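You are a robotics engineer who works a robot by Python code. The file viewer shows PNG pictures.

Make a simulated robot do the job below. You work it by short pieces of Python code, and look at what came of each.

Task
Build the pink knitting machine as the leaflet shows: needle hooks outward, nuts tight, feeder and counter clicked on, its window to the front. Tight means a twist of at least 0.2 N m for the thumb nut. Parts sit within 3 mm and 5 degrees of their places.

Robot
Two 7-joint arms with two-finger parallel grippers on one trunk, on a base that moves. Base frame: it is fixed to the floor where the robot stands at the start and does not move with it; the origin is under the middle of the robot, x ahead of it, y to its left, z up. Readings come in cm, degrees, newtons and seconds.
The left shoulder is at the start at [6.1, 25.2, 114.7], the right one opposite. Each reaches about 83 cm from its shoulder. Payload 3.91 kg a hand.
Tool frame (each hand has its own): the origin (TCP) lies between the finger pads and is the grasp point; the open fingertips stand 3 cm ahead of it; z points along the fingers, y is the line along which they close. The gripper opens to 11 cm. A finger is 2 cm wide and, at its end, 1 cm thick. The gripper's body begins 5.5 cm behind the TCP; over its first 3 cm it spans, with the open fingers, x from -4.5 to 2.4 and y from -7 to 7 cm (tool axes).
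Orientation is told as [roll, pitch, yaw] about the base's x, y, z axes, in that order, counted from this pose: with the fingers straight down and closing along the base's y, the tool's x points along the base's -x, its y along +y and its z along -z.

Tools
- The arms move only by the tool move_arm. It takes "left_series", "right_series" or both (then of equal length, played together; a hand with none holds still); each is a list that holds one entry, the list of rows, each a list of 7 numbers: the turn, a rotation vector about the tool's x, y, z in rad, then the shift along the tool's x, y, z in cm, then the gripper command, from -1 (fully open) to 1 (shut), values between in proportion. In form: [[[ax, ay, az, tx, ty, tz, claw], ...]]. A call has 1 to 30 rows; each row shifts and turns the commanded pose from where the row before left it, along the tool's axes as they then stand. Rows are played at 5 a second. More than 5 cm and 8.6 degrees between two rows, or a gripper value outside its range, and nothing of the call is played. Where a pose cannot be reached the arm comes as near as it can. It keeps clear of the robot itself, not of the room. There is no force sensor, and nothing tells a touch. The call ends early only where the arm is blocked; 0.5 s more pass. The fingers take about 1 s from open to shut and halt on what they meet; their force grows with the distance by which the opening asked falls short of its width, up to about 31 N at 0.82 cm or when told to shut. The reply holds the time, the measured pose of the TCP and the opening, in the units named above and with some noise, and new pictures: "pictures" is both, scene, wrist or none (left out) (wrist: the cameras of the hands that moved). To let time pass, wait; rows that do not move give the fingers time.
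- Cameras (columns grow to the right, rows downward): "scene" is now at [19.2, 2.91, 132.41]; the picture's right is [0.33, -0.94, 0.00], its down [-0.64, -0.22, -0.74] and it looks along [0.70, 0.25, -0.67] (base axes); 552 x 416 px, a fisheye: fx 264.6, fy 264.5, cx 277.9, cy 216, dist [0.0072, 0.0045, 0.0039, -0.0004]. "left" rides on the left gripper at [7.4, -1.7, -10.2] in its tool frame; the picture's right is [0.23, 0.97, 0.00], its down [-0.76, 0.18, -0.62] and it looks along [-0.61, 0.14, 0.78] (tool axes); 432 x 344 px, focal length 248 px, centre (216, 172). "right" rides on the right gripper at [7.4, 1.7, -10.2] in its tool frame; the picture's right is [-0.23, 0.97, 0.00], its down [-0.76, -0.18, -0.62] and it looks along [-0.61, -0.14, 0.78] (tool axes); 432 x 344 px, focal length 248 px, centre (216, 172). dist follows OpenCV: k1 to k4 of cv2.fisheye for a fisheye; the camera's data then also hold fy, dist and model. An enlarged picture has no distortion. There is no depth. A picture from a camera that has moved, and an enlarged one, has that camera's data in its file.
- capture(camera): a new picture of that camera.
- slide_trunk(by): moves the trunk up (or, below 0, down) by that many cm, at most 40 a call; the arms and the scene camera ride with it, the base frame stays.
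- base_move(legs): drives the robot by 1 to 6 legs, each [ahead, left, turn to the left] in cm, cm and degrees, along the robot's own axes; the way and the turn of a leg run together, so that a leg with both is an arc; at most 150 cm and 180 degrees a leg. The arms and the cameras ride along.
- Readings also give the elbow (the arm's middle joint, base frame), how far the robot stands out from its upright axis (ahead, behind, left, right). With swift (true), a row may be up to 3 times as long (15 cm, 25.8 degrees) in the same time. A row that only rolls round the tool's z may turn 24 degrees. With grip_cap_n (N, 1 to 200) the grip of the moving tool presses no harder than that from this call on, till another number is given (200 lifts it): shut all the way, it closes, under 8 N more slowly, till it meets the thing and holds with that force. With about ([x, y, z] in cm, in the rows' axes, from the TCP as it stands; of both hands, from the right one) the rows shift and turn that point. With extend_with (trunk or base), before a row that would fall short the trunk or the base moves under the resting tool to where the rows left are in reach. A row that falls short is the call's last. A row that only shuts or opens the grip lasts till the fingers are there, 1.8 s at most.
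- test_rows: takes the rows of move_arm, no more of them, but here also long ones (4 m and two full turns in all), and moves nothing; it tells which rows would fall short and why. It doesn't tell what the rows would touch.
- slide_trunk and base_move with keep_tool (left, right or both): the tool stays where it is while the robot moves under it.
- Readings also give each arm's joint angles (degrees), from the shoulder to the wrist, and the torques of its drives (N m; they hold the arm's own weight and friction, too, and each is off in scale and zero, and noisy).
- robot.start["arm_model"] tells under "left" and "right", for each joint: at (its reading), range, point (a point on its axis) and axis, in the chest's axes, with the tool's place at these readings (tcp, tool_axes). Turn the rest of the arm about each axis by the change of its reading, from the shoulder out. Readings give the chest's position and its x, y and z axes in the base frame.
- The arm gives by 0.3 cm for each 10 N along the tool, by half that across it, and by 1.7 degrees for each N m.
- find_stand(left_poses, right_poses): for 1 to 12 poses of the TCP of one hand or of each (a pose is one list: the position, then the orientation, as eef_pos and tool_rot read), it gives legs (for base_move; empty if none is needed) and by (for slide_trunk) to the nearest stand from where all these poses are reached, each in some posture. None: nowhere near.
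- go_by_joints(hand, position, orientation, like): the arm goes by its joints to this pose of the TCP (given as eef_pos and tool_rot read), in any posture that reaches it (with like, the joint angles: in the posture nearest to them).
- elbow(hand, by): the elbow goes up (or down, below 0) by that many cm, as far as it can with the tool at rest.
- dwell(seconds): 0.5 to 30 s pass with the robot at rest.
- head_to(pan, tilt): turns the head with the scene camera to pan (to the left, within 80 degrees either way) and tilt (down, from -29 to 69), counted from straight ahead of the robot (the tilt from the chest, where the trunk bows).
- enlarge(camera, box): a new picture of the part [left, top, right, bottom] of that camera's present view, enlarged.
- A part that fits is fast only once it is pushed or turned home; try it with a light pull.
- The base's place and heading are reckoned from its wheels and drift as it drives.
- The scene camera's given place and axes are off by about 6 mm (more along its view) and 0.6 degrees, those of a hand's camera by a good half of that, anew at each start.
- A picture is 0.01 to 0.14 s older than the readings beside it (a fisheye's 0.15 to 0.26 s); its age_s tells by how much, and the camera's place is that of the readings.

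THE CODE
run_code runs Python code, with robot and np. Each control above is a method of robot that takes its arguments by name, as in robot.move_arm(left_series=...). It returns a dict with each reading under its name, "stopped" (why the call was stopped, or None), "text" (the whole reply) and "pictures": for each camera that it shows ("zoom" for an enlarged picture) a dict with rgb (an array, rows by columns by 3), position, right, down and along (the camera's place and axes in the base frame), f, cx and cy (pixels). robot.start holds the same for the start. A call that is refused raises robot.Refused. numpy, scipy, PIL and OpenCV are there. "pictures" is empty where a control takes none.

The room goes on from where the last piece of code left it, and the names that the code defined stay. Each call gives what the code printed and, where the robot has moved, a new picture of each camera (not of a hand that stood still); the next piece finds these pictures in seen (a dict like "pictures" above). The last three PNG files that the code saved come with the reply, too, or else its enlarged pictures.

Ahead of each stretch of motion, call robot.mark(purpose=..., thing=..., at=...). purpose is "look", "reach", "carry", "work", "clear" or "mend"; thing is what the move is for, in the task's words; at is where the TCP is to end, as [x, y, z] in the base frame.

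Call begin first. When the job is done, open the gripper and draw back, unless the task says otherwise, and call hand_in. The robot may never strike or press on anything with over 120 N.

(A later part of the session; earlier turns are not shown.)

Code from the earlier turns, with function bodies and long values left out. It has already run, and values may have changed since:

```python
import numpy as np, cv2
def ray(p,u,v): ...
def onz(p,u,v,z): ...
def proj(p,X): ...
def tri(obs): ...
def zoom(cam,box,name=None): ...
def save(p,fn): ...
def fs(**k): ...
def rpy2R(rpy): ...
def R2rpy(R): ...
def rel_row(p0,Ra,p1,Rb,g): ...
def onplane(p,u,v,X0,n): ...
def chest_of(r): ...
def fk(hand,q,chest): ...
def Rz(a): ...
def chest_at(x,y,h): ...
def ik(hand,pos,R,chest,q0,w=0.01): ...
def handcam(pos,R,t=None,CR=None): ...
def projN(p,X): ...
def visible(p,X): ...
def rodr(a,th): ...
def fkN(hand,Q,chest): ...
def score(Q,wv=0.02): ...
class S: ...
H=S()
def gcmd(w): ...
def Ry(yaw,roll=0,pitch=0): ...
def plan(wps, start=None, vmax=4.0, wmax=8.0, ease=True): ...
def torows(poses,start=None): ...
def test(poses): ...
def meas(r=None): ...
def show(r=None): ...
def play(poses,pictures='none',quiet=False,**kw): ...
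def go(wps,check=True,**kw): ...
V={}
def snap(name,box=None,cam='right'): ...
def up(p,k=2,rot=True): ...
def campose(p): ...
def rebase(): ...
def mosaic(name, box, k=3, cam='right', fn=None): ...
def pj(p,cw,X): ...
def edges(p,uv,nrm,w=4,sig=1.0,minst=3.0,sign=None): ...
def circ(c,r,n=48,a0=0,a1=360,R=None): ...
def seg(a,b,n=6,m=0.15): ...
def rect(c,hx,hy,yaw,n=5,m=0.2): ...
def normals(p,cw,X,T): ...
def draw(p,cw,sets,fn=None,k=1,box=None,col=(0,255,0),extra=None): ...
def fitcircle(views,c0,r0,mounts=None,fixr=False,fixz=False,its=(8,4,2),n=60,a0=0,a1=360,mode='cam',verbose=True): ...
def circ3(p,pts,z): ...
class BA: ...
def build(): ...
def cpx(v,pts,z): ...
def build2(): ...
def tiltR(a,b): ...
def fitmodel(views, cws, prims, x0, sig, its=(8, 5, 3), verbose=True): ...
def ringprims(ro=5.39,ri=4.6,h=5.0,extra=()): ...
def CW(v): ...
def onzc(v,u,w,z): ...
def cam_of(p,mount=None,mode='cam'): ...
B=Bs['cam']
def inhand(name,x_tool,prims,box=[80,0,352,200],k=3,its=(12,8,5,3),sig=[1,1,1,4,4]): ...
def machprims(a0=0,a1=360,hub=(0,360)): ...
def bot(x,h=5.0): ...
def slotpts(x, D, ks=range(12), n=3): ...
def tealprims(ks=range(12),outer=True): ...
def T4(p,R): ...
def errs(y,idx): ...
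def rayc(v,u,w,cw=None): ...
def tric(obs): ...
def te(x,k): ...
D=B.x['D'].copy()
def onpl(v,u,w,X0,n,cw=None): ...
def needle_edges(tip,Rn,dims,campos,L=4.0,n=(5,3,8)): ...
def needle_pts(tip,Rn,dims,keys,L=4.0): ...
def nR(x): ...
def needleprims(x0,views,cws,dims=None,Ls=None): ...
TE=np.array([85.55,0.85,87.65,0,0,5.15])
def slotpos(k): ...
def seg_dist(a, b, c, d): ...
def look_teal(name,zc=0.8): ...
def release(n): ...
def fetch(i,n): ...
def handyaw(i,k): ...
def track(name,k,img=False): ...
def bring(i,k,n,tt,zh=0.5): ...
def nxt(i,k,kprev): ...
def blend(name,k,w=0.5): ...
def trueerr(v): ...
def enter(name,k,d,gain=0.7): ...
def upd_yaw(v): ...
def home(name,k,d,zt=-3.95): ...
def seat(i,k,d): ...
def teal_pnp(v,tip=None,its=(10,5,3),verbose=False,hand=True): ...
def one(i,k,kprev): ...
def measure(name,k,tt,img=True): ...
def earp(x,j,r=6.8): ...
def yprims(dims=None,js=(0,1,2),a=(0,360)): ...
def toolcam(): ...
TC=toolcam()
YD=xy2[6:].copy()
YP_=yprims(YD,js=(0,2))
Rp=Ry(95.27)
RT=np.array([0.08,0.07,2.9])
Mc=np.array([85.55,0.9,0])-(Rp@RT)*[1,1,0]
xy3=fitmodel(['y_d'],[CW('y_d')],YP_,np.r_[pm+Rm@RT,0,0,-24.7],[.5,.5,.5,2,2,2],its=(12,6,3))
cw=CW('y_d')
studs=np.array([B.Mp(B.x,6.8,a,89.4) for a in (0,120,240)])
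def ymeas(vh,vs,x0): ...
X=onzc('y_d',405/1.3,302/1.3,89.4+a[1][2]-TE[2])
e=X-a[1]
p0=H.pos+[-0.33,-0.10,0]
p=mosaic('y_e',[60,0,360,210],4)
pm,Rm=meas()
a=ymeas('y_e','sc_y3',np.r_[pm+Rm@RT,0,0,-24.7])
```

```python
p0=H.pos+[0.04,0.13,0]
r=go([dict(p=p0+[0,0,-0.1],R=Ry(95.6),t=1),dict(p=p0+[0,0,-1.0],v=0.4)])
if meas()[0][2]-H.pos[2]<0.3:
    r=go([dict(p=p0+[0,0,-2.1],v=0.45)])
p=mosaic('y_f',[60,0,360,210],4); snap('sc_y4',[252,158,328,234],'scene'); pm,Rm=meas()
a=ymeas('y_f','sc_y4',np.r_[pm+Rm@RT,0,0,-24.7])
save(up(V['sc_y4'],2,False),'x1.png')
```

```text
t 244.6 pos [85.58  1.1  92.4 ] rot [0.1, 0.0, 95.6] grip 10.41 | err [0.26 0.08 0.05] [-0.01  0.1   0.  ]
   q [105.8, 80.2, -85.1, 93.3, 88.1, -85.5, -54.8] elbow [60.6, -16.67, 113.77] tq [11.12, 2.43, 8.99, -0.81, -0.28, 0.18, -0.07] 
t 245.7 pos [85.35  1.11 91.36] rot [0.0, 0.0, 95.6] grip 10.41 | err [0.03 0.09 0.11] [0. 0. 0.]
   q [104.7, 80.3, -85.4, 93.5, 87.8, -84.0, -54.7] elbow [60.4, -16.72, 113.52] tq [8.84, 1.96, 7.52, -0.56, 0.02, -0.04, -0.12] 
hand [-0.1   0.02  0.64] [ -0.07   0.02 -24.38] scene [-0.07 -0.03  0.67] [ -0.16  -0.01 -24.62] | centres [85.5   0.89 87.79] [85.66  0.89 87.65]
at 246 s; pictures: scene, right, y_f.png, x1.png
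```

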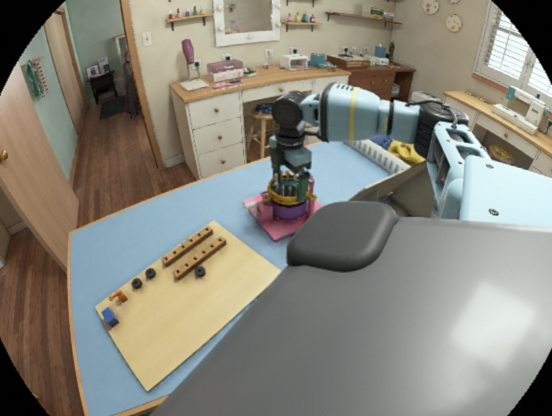

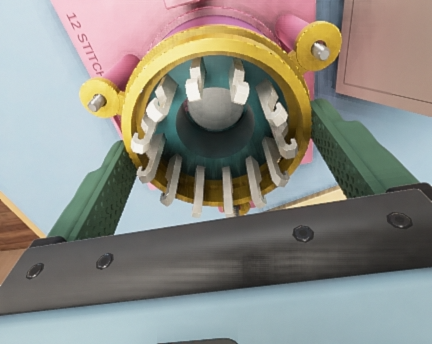

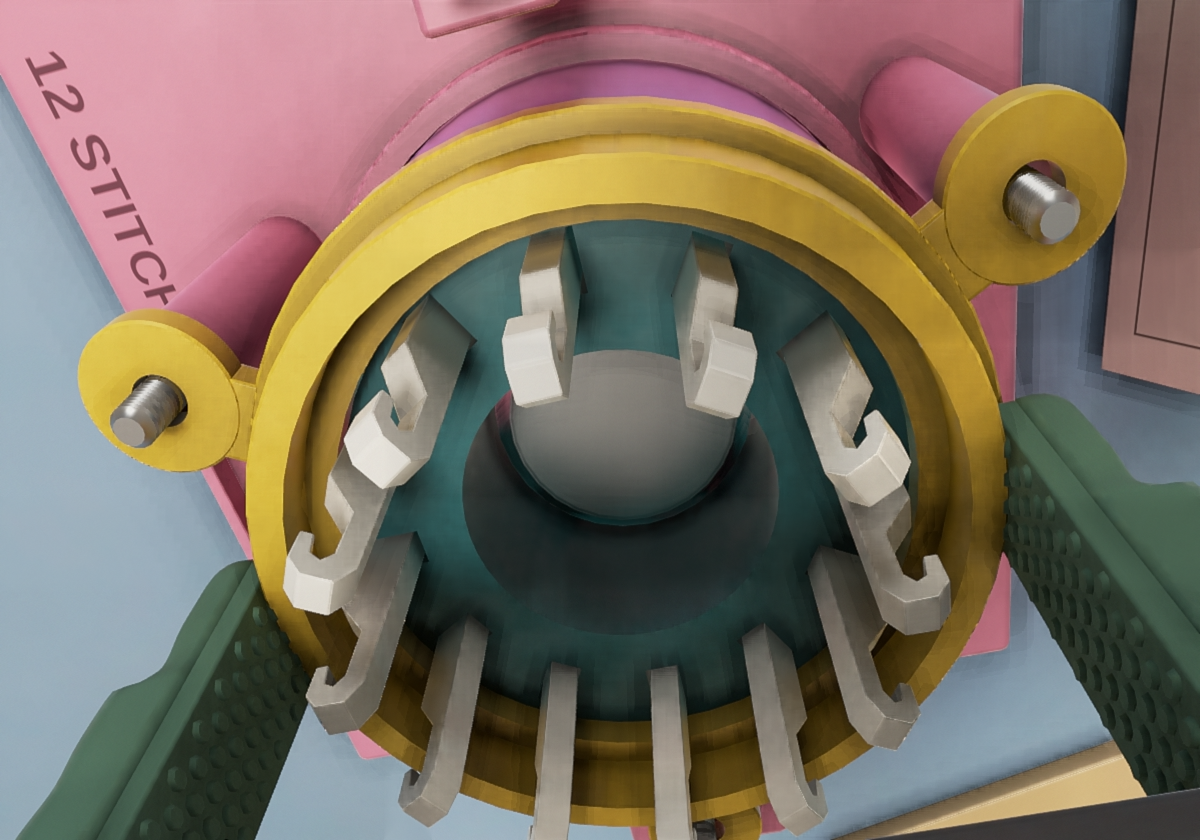

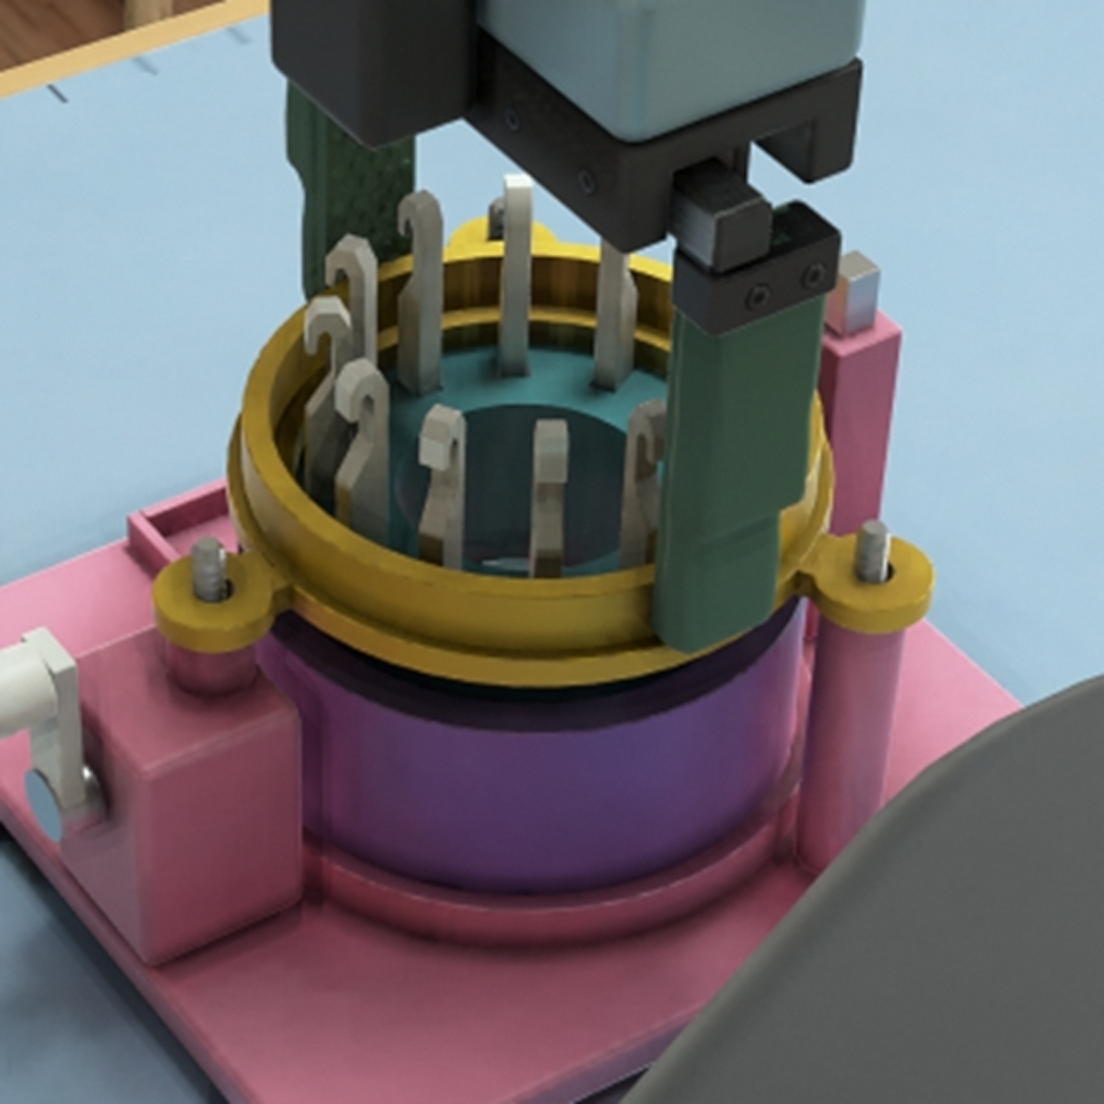

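```python
robot.mark(purpose='clear',thing='yellow ring',at=[85.4,1.0,96.5])
p=H.pos+[0,0,0.08]
play([(p,H.R,-1.0)],quiet=True)
r=go([dict(p=p+[0,0,1.5],v=0.8),dict(p=p+[0,0,5.0],v=2.0)])
mosaic('z_a',[60,0,360,200],4); snap('sc_z1',[252,158,328,234],'scene'); snap('sc_n3',[180,252,220,292],'scene'); snap('sc_n1',[123,258,163,298],'scene')
xyS=fitmodel(['z_a'],[CW('z_a')],YP_,[85.5,.92,88.35,0,0,-24.6],[.5,.5,.5,1,1,2],its=(14,8,5,3))
xySs=fitmodel(['sc_z1'],[CW('sc_z1')],yprims(YD,js=(1,2)),xyS,[.5,.5,.05,1,1,2],its=(8,5,3))
save(np.hstack([V['sc_n3']['rgb'],V['sc_n1']['rgb']]),'x1.png'); save(up(V['sc_z1'],2,False),'x2.png')
```

```text
t 247.7 pos [85.27  1.19 96.19] rot [0.0, -0.1, 95.6] grip 11.01 | err [-0.05  0.17 -0.14] [0.1  0.01 0.  ]
   q [108.2, 80.8, -81.2, 94.6, 89.0, -91.7, -54.3] elbow [60.15, -16.51, 114.47] tq [11.25, 1.79, 9.06, -0.42, -0.02, -0.13, -0.04] 
fit [ 85.34   0.92  88.36  -0.1    0.1  -24.36] | 0.5(57) 0.4(54) 0.3(15) 0.3(16) 0.3(13) 0.3(16)
fit [ 85.52   0.89  88.37   0.05   0.07 -24.54] | 0.4(50) 0.1(52) 0.5(15) 0.7(16) 0.3(15) 0.4(16)
at 248 s; pictures: scene, right, z_a.png, x1.png, x2.png
```

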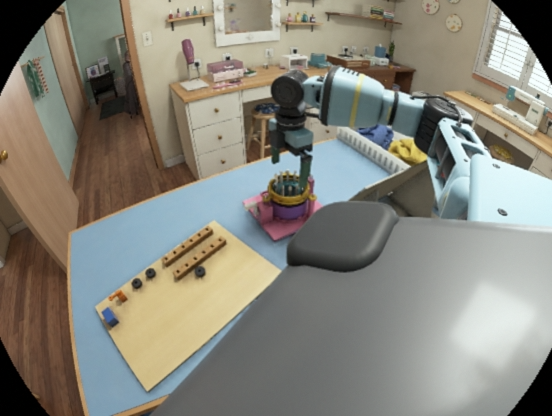

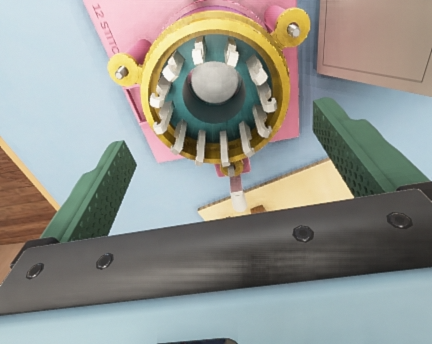

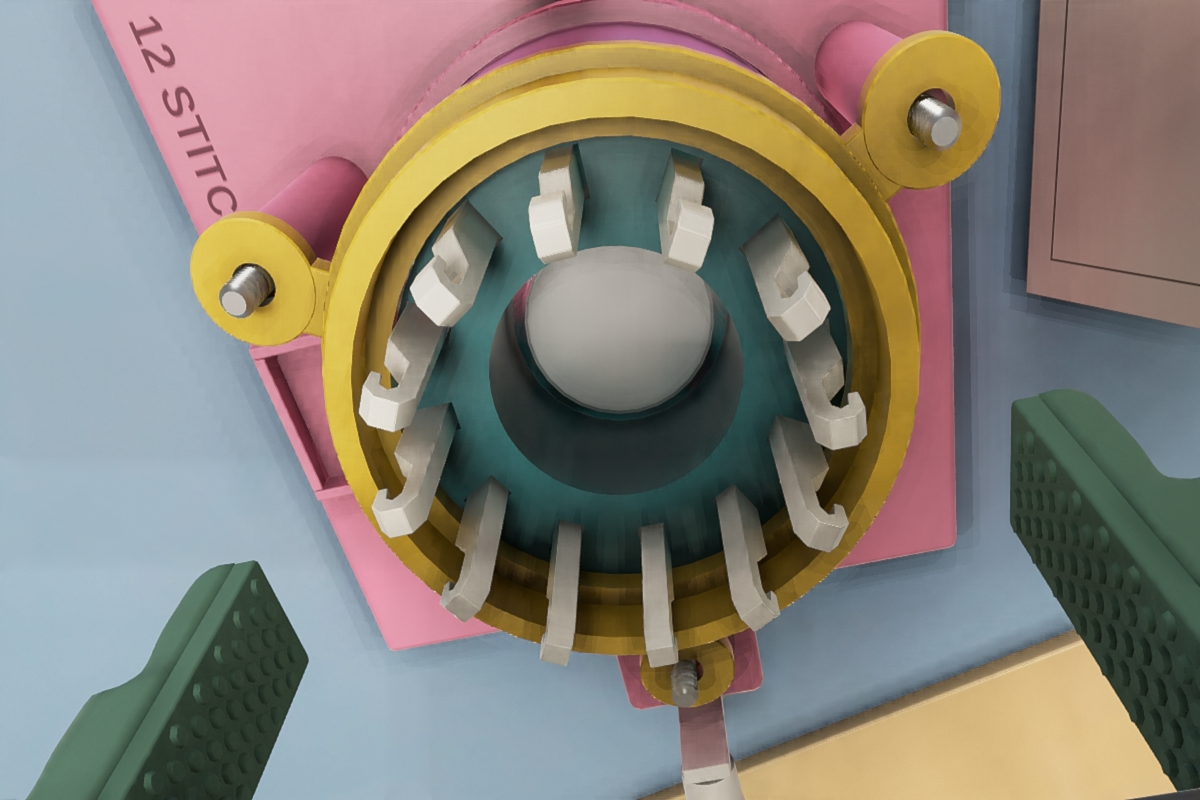

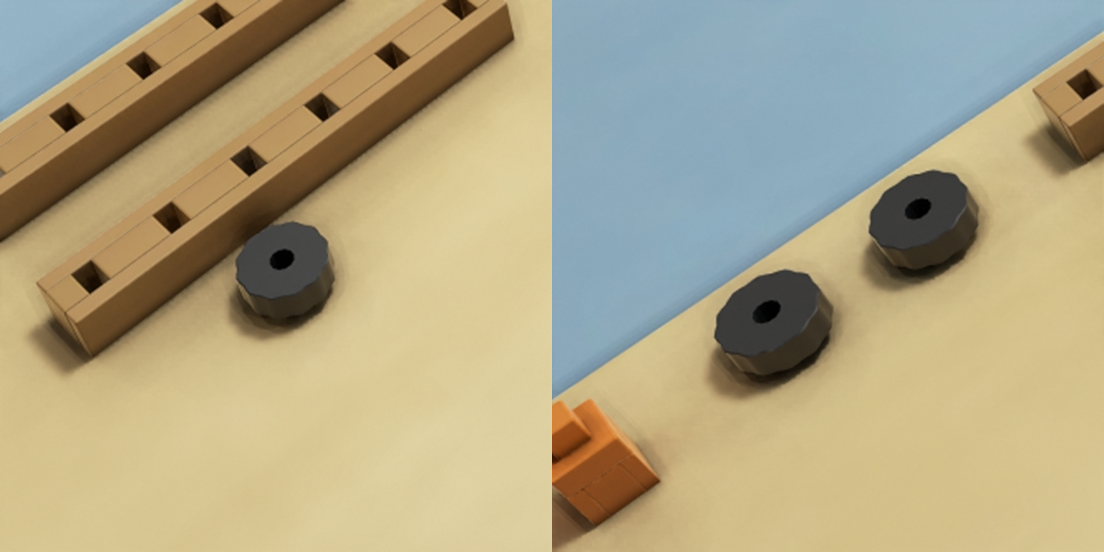

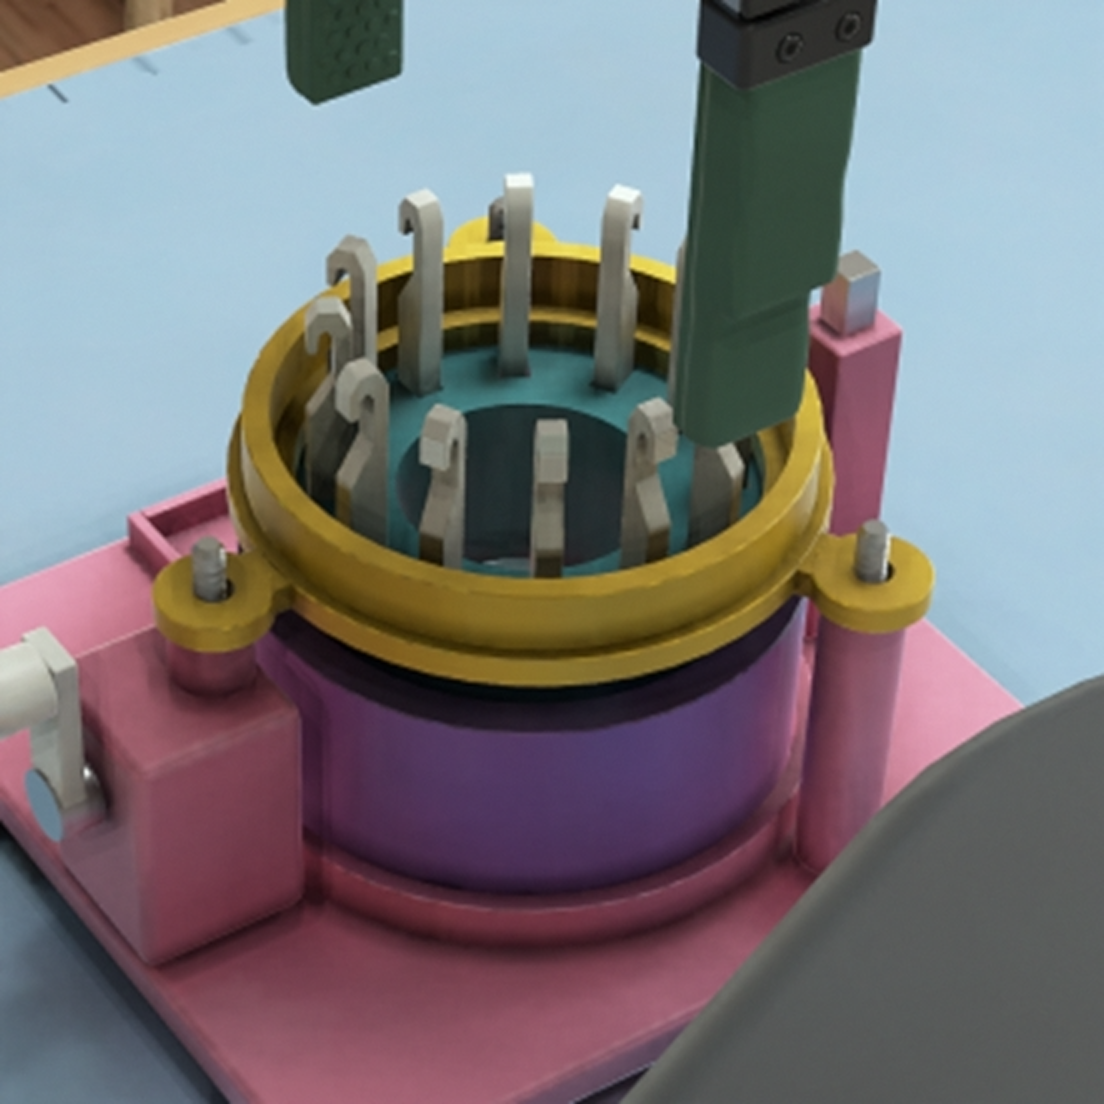

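```python
import inspect
r=robot.capture(camera='scene')
print(r['text'])
from PIL import Image
Image.fromarray(r['pictures']['scene']['rgb']).resize((1104,832),Image.LANCZOS).save('sc.png')
```

```text
taken
at 248 s; pictures: sc.png
```

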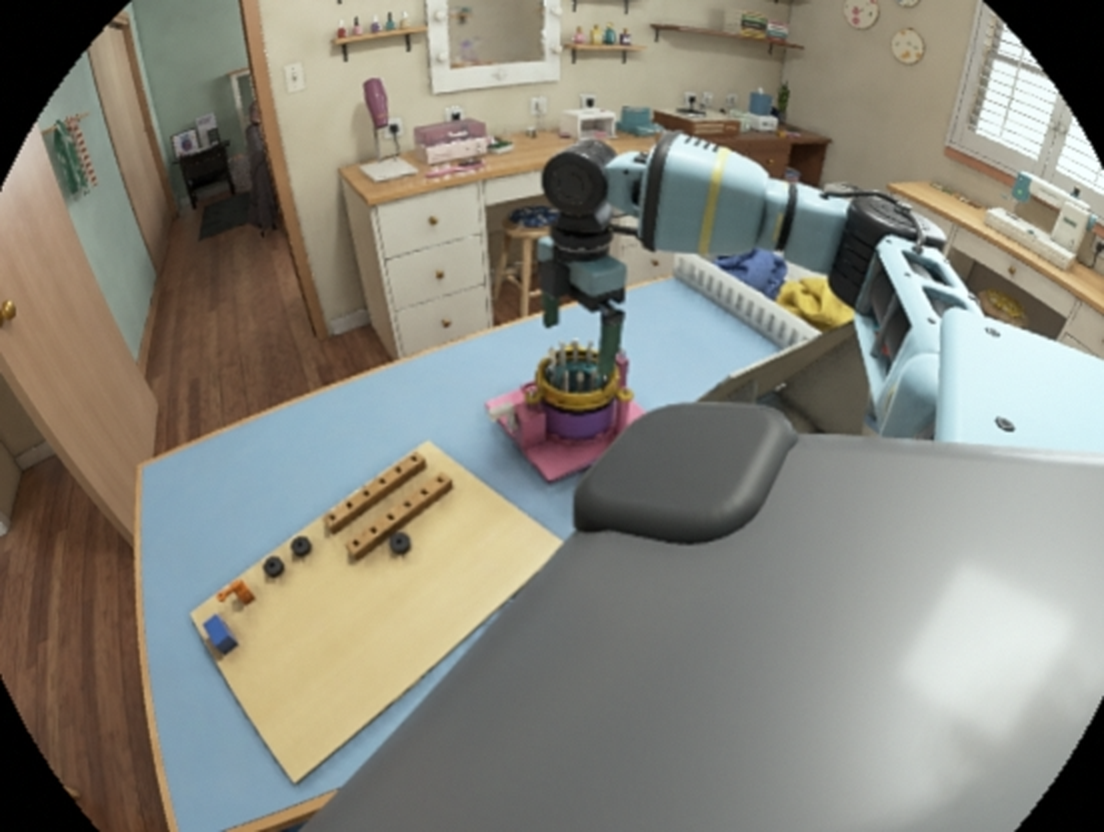

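```python
a=snap('n3z',[186,258,214,286],'scene'); b=snap('n12z',[123,258,163,298],'scene'); c=snap('mz',[252,158,328,234],'scene')
save(np.hstack([up(a,1,False),up(b,1,False),up(c,1,False)]),'a.png')
print(a['rgb'].shape)
m=mosaic('top_now',[60,20,400,300],3)
```

```text
(552, 552, 3)
at 248 s; pictures: a.png, top_now.png
```

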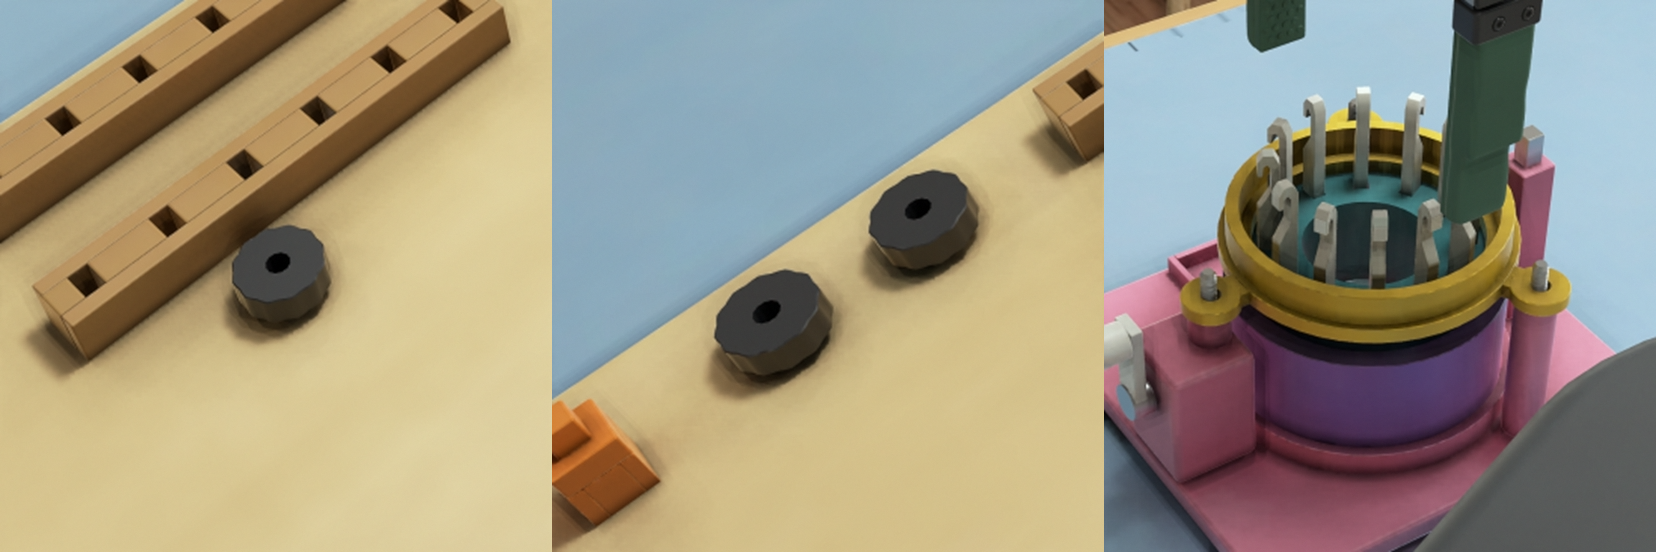

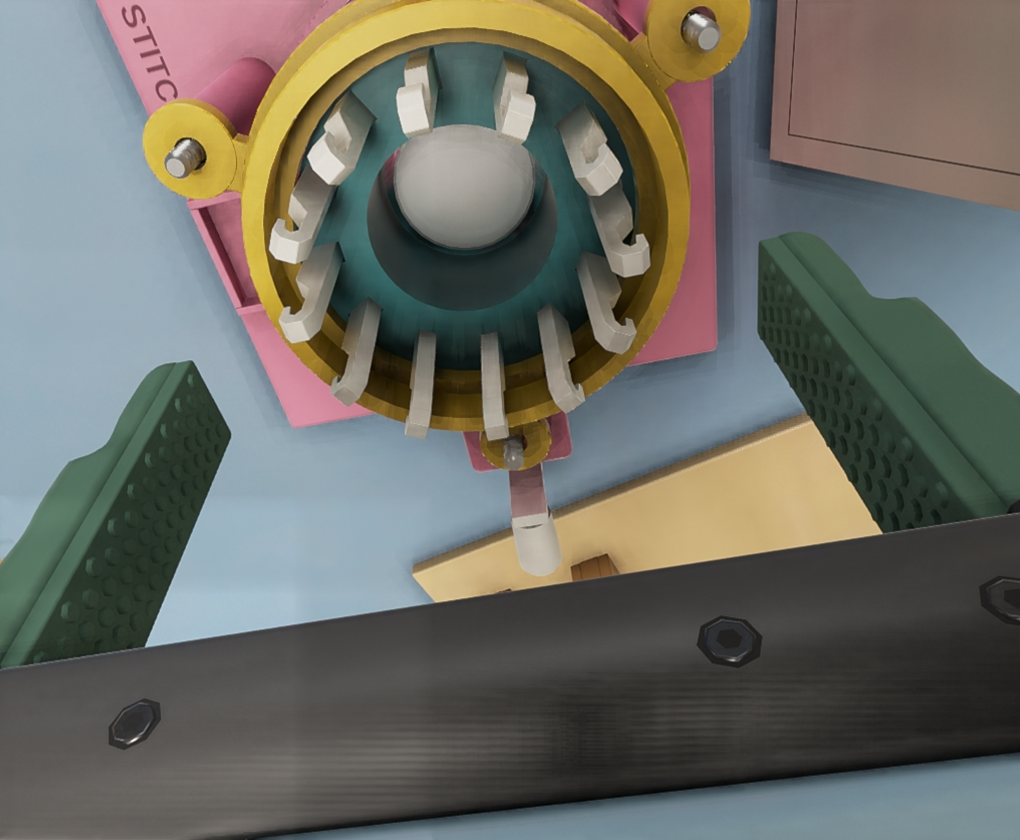

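```python
print([k for k in V.keys()])
a=snap('n3zz',[193,265,207,279],'scene'); b=snap('n1zz',[130,276,145,291],'scene')
def gam(p,g=0.5):
    return (255*(np.asarray(p['rgb']).astype(np.float32)/255)**g).astype(np.uint8)
save(np.hstack([gam(a),gam(b)]),'a.png')
print(CW('n3zz')[0])
```

```text
['a_full', 'a_tray1', 'a_tray2', 'sc_m', 'sc_t', 'b_full', 'b_m', 'b_m2', 'b_l', 'c_full', 'L00', 'L01', 'L02', 'L03', 'L10', 'L11', 'L12', 'L13', 'L20', 'L21', 'L22', 'L23', 'Lf', 'La', 'L7', 'L5', 'c_m', 'd_full', 'd_m', 'M00', 'M01', 'M10', 'M11', 'e_full', 'e_m_base', 'e_m', 'sc_m2', 'f_full', 'f_p_base', 'f_p', 'sc_p', 'g_full', 'g_p_base', 'g_p', 'h_p_base', 'h_p', 'sc_h', 'sc_h2', 'sc_t2', 'i_p_base', 'i_p', 'j_p_base', 'j_p', 'k_p_base', 'k_p', 'l_p_base', 'l_p', 'sc_l', 'm_p_base', 'm_p', 'sc_n', 'n_p_base', 'n_p', 'sc_o', 'o_p_base', 'o_p', 'sc_q', 'sc_r', 'p_t_base', 'p_t', 'q_t_base', 'q_t', 'r_t_base', 'r_t', 'sc_s', 's_t_base', 's_t', 'sc_u', 't_t_base', 't_t', 'sc_v', 'sc_k', 'u_n_base', 'u_n', 'v_n', 'sc_w', 'N0ah', 'N0as', 'N0bh', 'N0bs', 'N0ch', 'N0cs', 'N0dh', 'N0ds', 'N1ah', 'N1as', 'N1bh', 'N1bs', 'N1ch', 'N1cs', 'N1dh', 'N1ds', 'N2ah', 'N2as', 'N2ch', 'N2cs', 'N2dh', 'N2ds', 'N3ah', 'N3as', 'N3ch', 'N3cs', 'N3eh', 'N3es', 'N3fh', 'N3fs', 'N3gh', 'N3gs', 'N3hh', 'N3hs', 'N4ah', 'N4as', 'N4bh', 'N4bs', 'N4ch', 'N4cs', 'N4dh', 'N4ds', 'N5ah', 'N5as', 'N5bh', 'N5bs', 'N5ch', 'N5cs', 'N5dh', 'N5ds', 'N6ah', 'N6as', 'N6bh', 'N6bs', 'N6ch', 'N6cs', 'N6dh', 'N6ds', 'N7ah', 'N7as', 'N7bh', 'N7bs', 'N7ch', 'N7cs', 'N7dh', 'N7ds', 'N8ah', 'N8as', 'N8bh', 'N8bs', 'N8ch', 'N8cs', 'N8dh', 'N8ds', 'N9ah', 'N9as', 'N9bh', 'N9bs', 'N9ch', 'N9cs', 'N9dh', 'N9ds', 'N10ah', 'N10as', 'N10bh', 'N10bs', 'N10ch', 'N10cs', 'N10dh', 'N10ds', 'N11ah', 'N11as', 'N11bh', 'N11bs', 'N11ch',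 'N11cs', 'N11dh', 'N11ds', 'sc_y', 'sc_z', 'w_n_base', 'w_n', 'y_a_base', 'y_a', 'y_b', 'y_c_base', 'y_c', 'y_d_base', 'y_d', 'sc_y2', 'y_e_base', 'y_e', 'sc_y3', 'y_f_base', 'y_f', 'sc_y4', 'z_a_base', 'z_a', 'sc_z1', 'sc_n3', 'sc_n1', 'n3z', 'n12z', 'mz', 'top_now_base', 'top_now']
[ 38.36  28.42 131.56]
at 248 s; pictures: a.png
```

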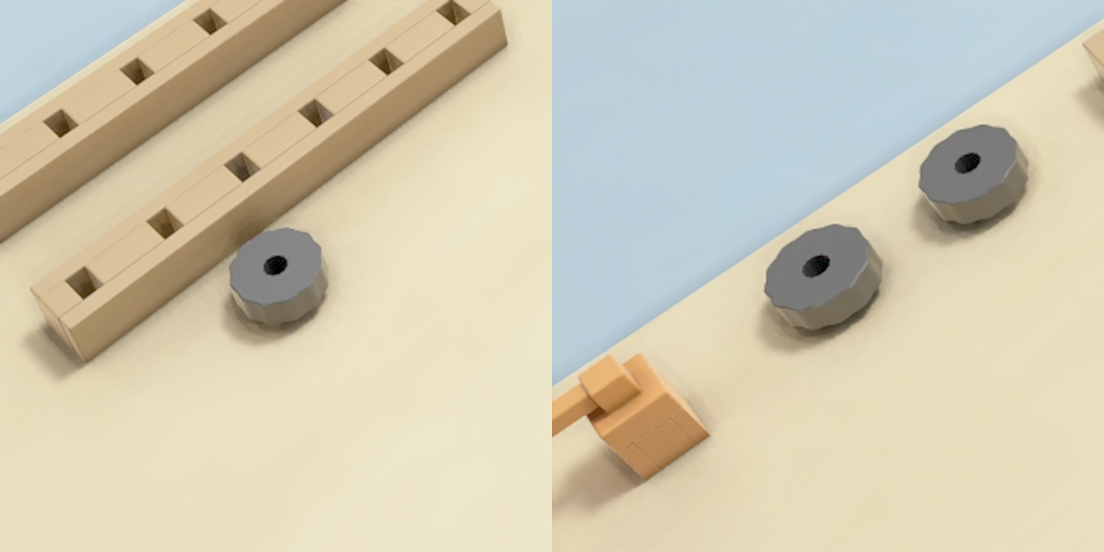

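```python
for k in ['Lf','La','L7','L5']: print(k,np.asarray(V[k]['rgb']).shape)
def hs(L):
    h=max(x.shape[0] for x in L); return np.hstack([np.pad(x,((0,h-x.shape[0]),(0,0),(0,0))) for x in L])
save(hs([up(V[k],1,False) for k in ['La','L7','L5']]),'a.png')
save(up(V['y_a'],1,False),'b.png')
```

```text
Lf (344, 432, 3)
La (344, 432, 3)
L7 (344, 432, 3)
L5 (344, 432, 3)
at 248 s; pictures: a.png, b.png
```

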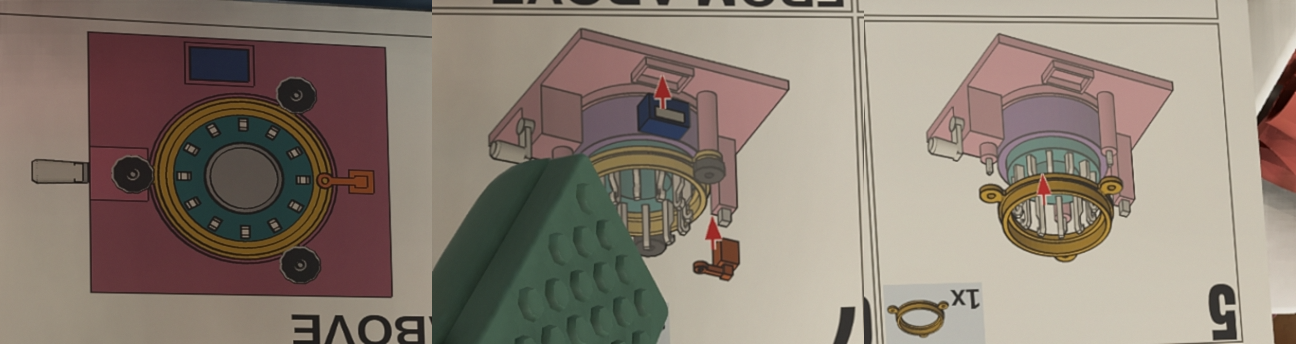

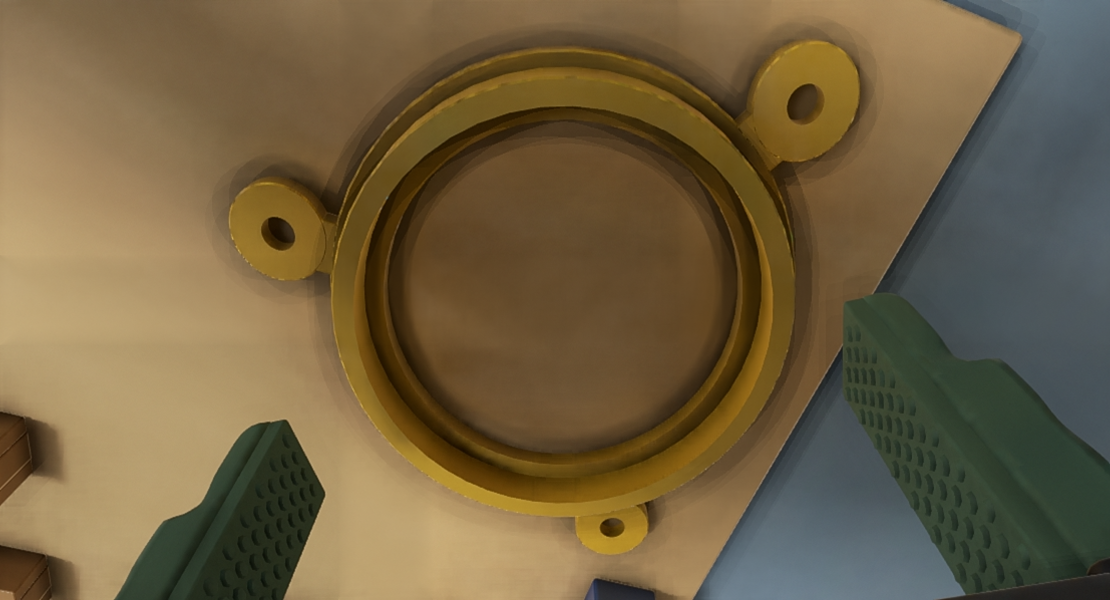

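```python
rows=[np.hstack([np.asarray(V['L%d%d'%(i,j)]['rgb']).astype(np.uint8) for j in range(4)]) for i in range(3)]
save(np.vstack(rows)[::-1,::-1],'a.png')
```

```text
at 248 s; pictures: a.png
```

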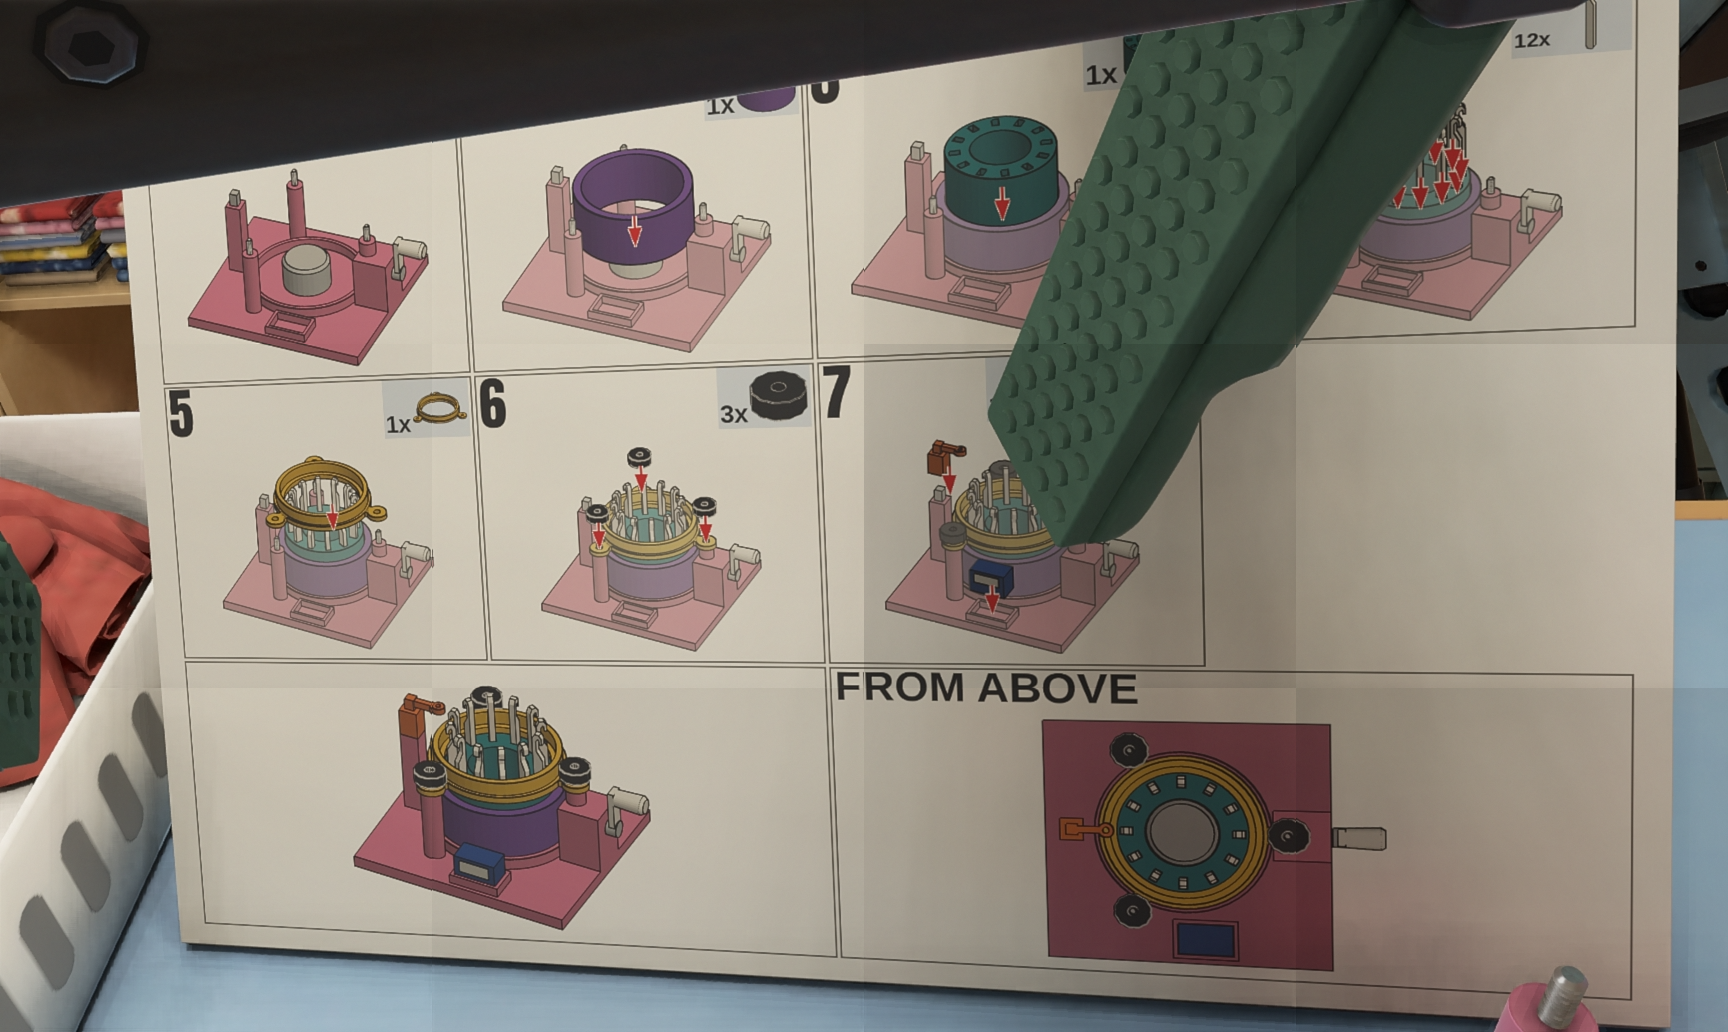

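```python
n3=onzc('n3zz',276,265,82.5); print(n3)
robot.mark(purpose='reach',thing='thumb nut',at=[75.2,29.25,84.6])
wps=[dict(p=[83.5,7,97.5],R=Ry(120),g=gcmd(8),v=3),dict(p=[76.2,26.5,93],R=Ry(190),g=gcmd(4.2),v=3),dict(p=[n3[0],n3[1],87.0],R=Ry(201),g=gcmd(4.0),v=2)]
print(test(plan(wps)))
r=go(wps)
m=mosaic('t3a',[110,60,330,240],4)
s=snap('t3as',[180,252,220,292],'scene'); save(s,'b.png')
```

```text
[75.31 29.24 82.5 ]
every row is in reach
t 251.5 pos [75.56 29.1  86.97] rot [0.4, -0.1, -159.2] grip 4.01 | err [ 0.25 -0.14 -0.03] [-0.41 -0.05 -0.2 ]
   q [100.6, 47.4, -86.5, 103.9, 78.5, -85.5, -116.6] elbow [69.41, -0.94, 109.03] tq [13.54, 0.66, 8.45, 0.66, -0.14, 0.03, -0.04]
at 252 s; pictures: scene, right, t3a.png, b.png
```

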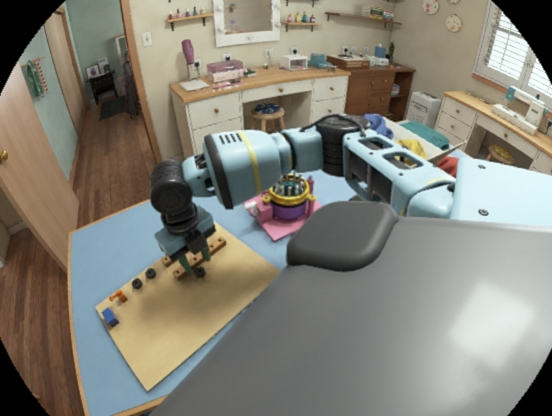

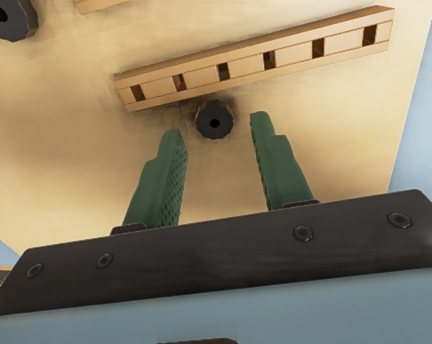

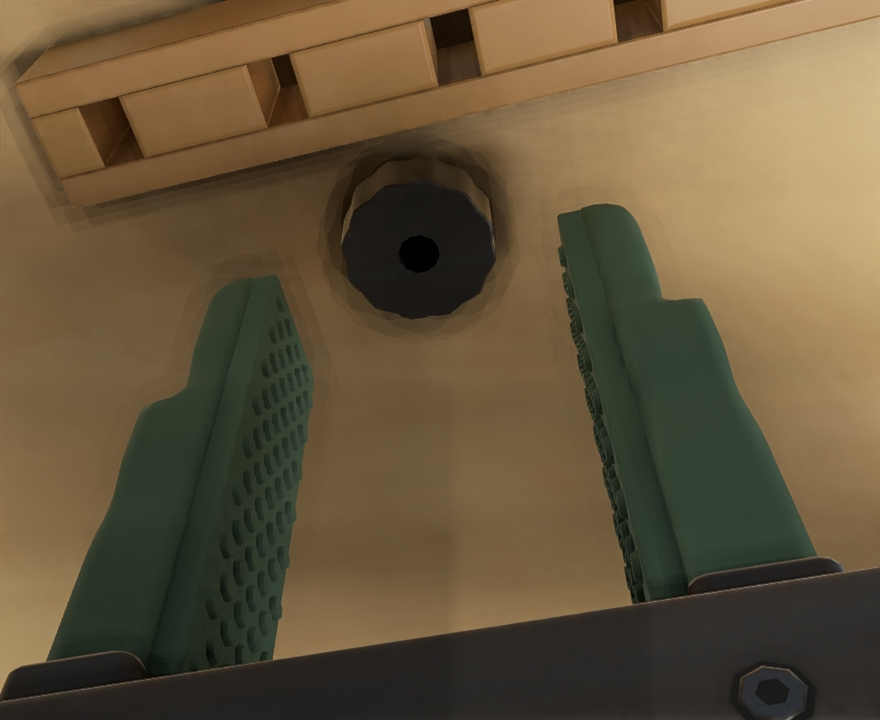

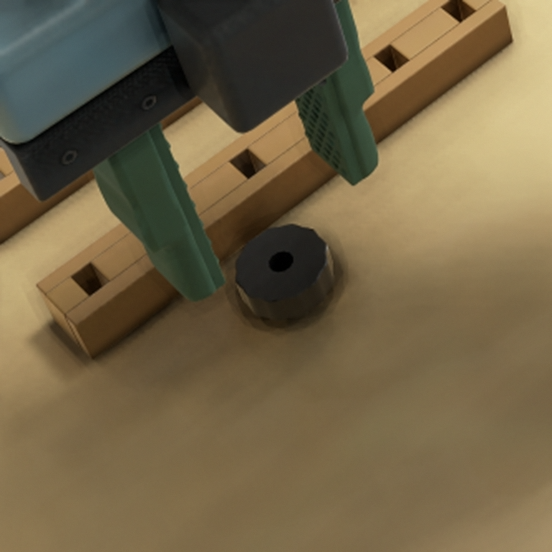

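```python
print(tric([('t3a',419,254),('t3as',281,261)]))
def gam(p,g=0.5):
    q=dict(p); q['rgb']=(255*(np.asarray(p['rgb']).astype(np.float32)/255)**g).astype(np.uint8); return q
z=snap('t3z',[185,93,245,141]); V['t3zg']=gam(z); V['t3asg']=gam(V['t3as'])
save(up(V['t3zg'],2,False),'a.png')
save(cv2.resize(V['t3asg']['rgb'][200:350,210:360],None,fx=5,fy=5,interpolation=cv2.INTER_CUBIC),'b.png')
print(TC)
```

```text
(array([75.36, 29.21, 82.46]), [0.06, 0.06])
(array([  7.34,   1.66, -10.39]), array([[-0.22, -0.76, -0.61],
       [ 0.97, -0.17, -0.14],
       [-0.  , -0.62,  0.78]]))
at 252 s; pictures: a.png, b.png
```

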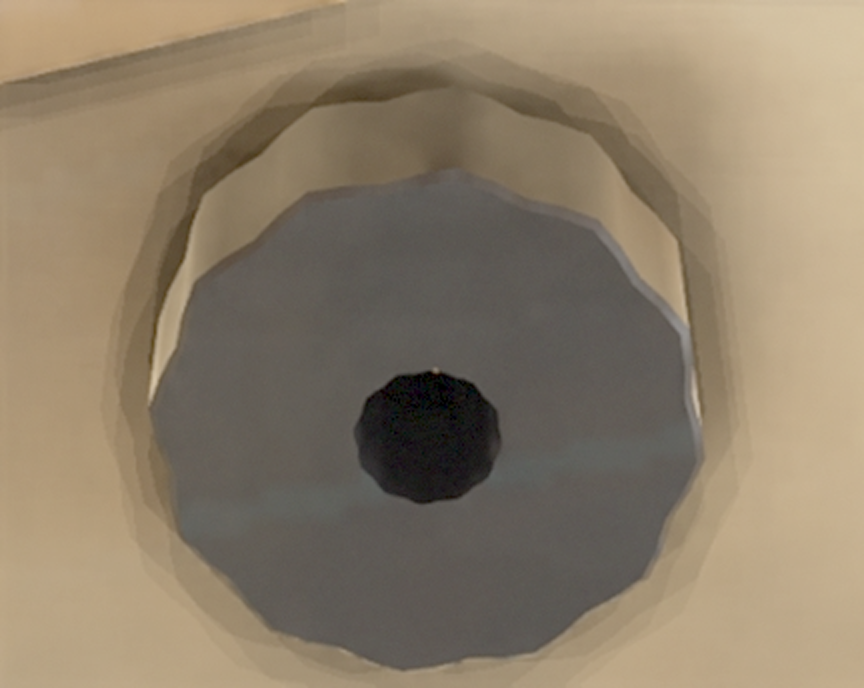

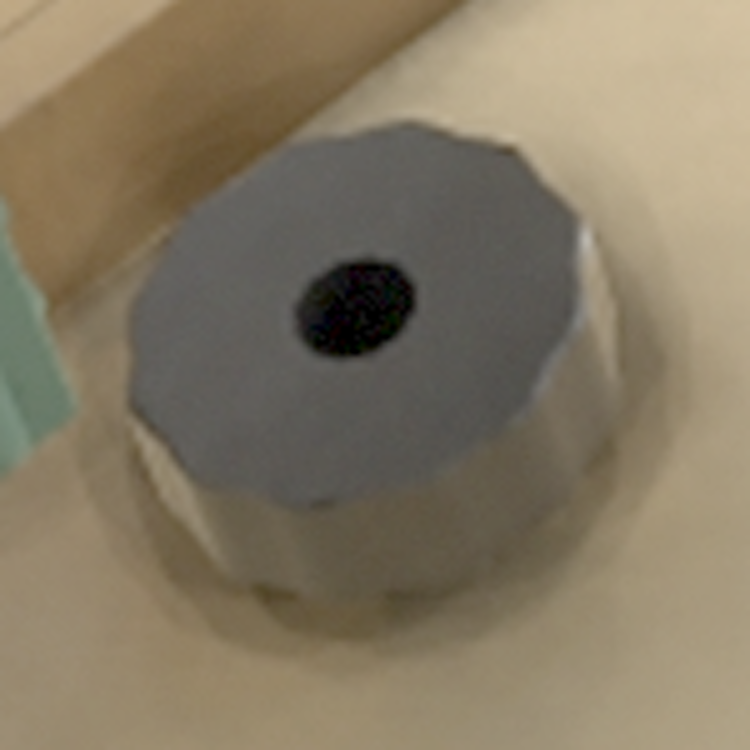

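```python
vs=[(455,169),(598,219),(688,328),(703,456),(646,577),(535,654),(406,668),(275,631),(181,535),(150,407),(196,279),(306,194)]
P=np.array([onzc('t3z',u/2,w/2,82.46) for u,w in vs]); c=P.mean(0); print(c,np.linalg.norm(P-c,axis=1).round(3),(np.degrees(np.arctan2(*(P-c)[:,1::-1].T))%30).round(1))
print('hole',onzc('t3z',428/2,437/2,82.46),np.linalg.norm(onzc('t3z',355/2,437/2,82.46)-onzc('t3z',501/2,437/2,82.46))/2)
for i,(u,w) in [(0,(465,89)),(1,(594,135)),(2,(680,239)),(10,(203,195)),(11,(320,108))]:
    zs=np.arange(81,82.4,0.01); d=[np.linalg.norm(onzc('t3z',u/2,w/2,z)[:2]-P[i][:2]) for z in zs]; print(zs[np.argmin(d)].round(2),round(min(d),3))
cw=CW('t3z'); print('tool',TC[0]+TC[1]@(cw[1].T@(c-cw[0])), cw[0])
# stud geometry from the standing views
for a_ in (0,120,240): print(B.Mp(B.x,6.8,a_,89.4))
```

```text
[75.39 29.15 82.46] [1.28 1.29 1.28 1.28 1.28 1.28 1.26 1.28 1.28 1.28 1.29 1.28] [2.5 2.  1.7 2.4 1.5 1.3 2.8 2.8 2.3 2.  1.6 2.7]
hole [75.37 29.15 82.46] 0.33685630350637163
81.57 0.053
81.54 0.018
81.52 0.018
81.56 0.012
81.5 0.04
tool [-0.1  -0.11  4.45] [82.98 30.21 97.29]
[84.91  7.73 89.4 ]
[80.01 -2.98 89.4 ]
[91.73 -1.88 89.4 ]
at 252 s; pictures: none, as the robot has not moved
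```

```python
r=go([dict(p=[75.22,29.27,84.65],R=Ry(197.5),g=gcmd(3.3),v=0.9)])
r=play([(H.pos,H.R,1.0)],grip_cap_n=15)
z=snap('t3b',[180,120,280,200]); save(up(gam(z),2,False),'a.png')
s=snap('t3bs',[180,252,220,292],'scene'); save(gam(s),'b.png')
```

```text
t 252.8 pos [75.5  29.38 84.69] rot [0.0, 0.2, -162.8] grip 3.28 | err [0.28 0.11 0.04] [ 0.06 -0.19 -0.3 ]
   q [100.2, 47.2, -88.8, 103.1, 77.3, -82.4, -113.0] elbow [69.51, -0.68, 108.32] tq [10.31, 0.66, 8.16, 1.23, -0.07, -0.06, -0.01] 
t 253.8 pos [75.49 29.37 84.67] rot [-0.1, 0.1, -162.6] grip 2.43 | err [0.27 0.1  0.02] [ 0.13 -0.07 -0.1 ]
   q [100.1, 47.2, -88.7, 103.1, 77.3, -82.4, -113.2] elbow [69.51, -0.68, 108.32] tq [9.62, 0.24, 8.09, 0.88, -0.03, -0.07, 0.0]
at 254 s; pictures: scene, right, a.png, b.png
```

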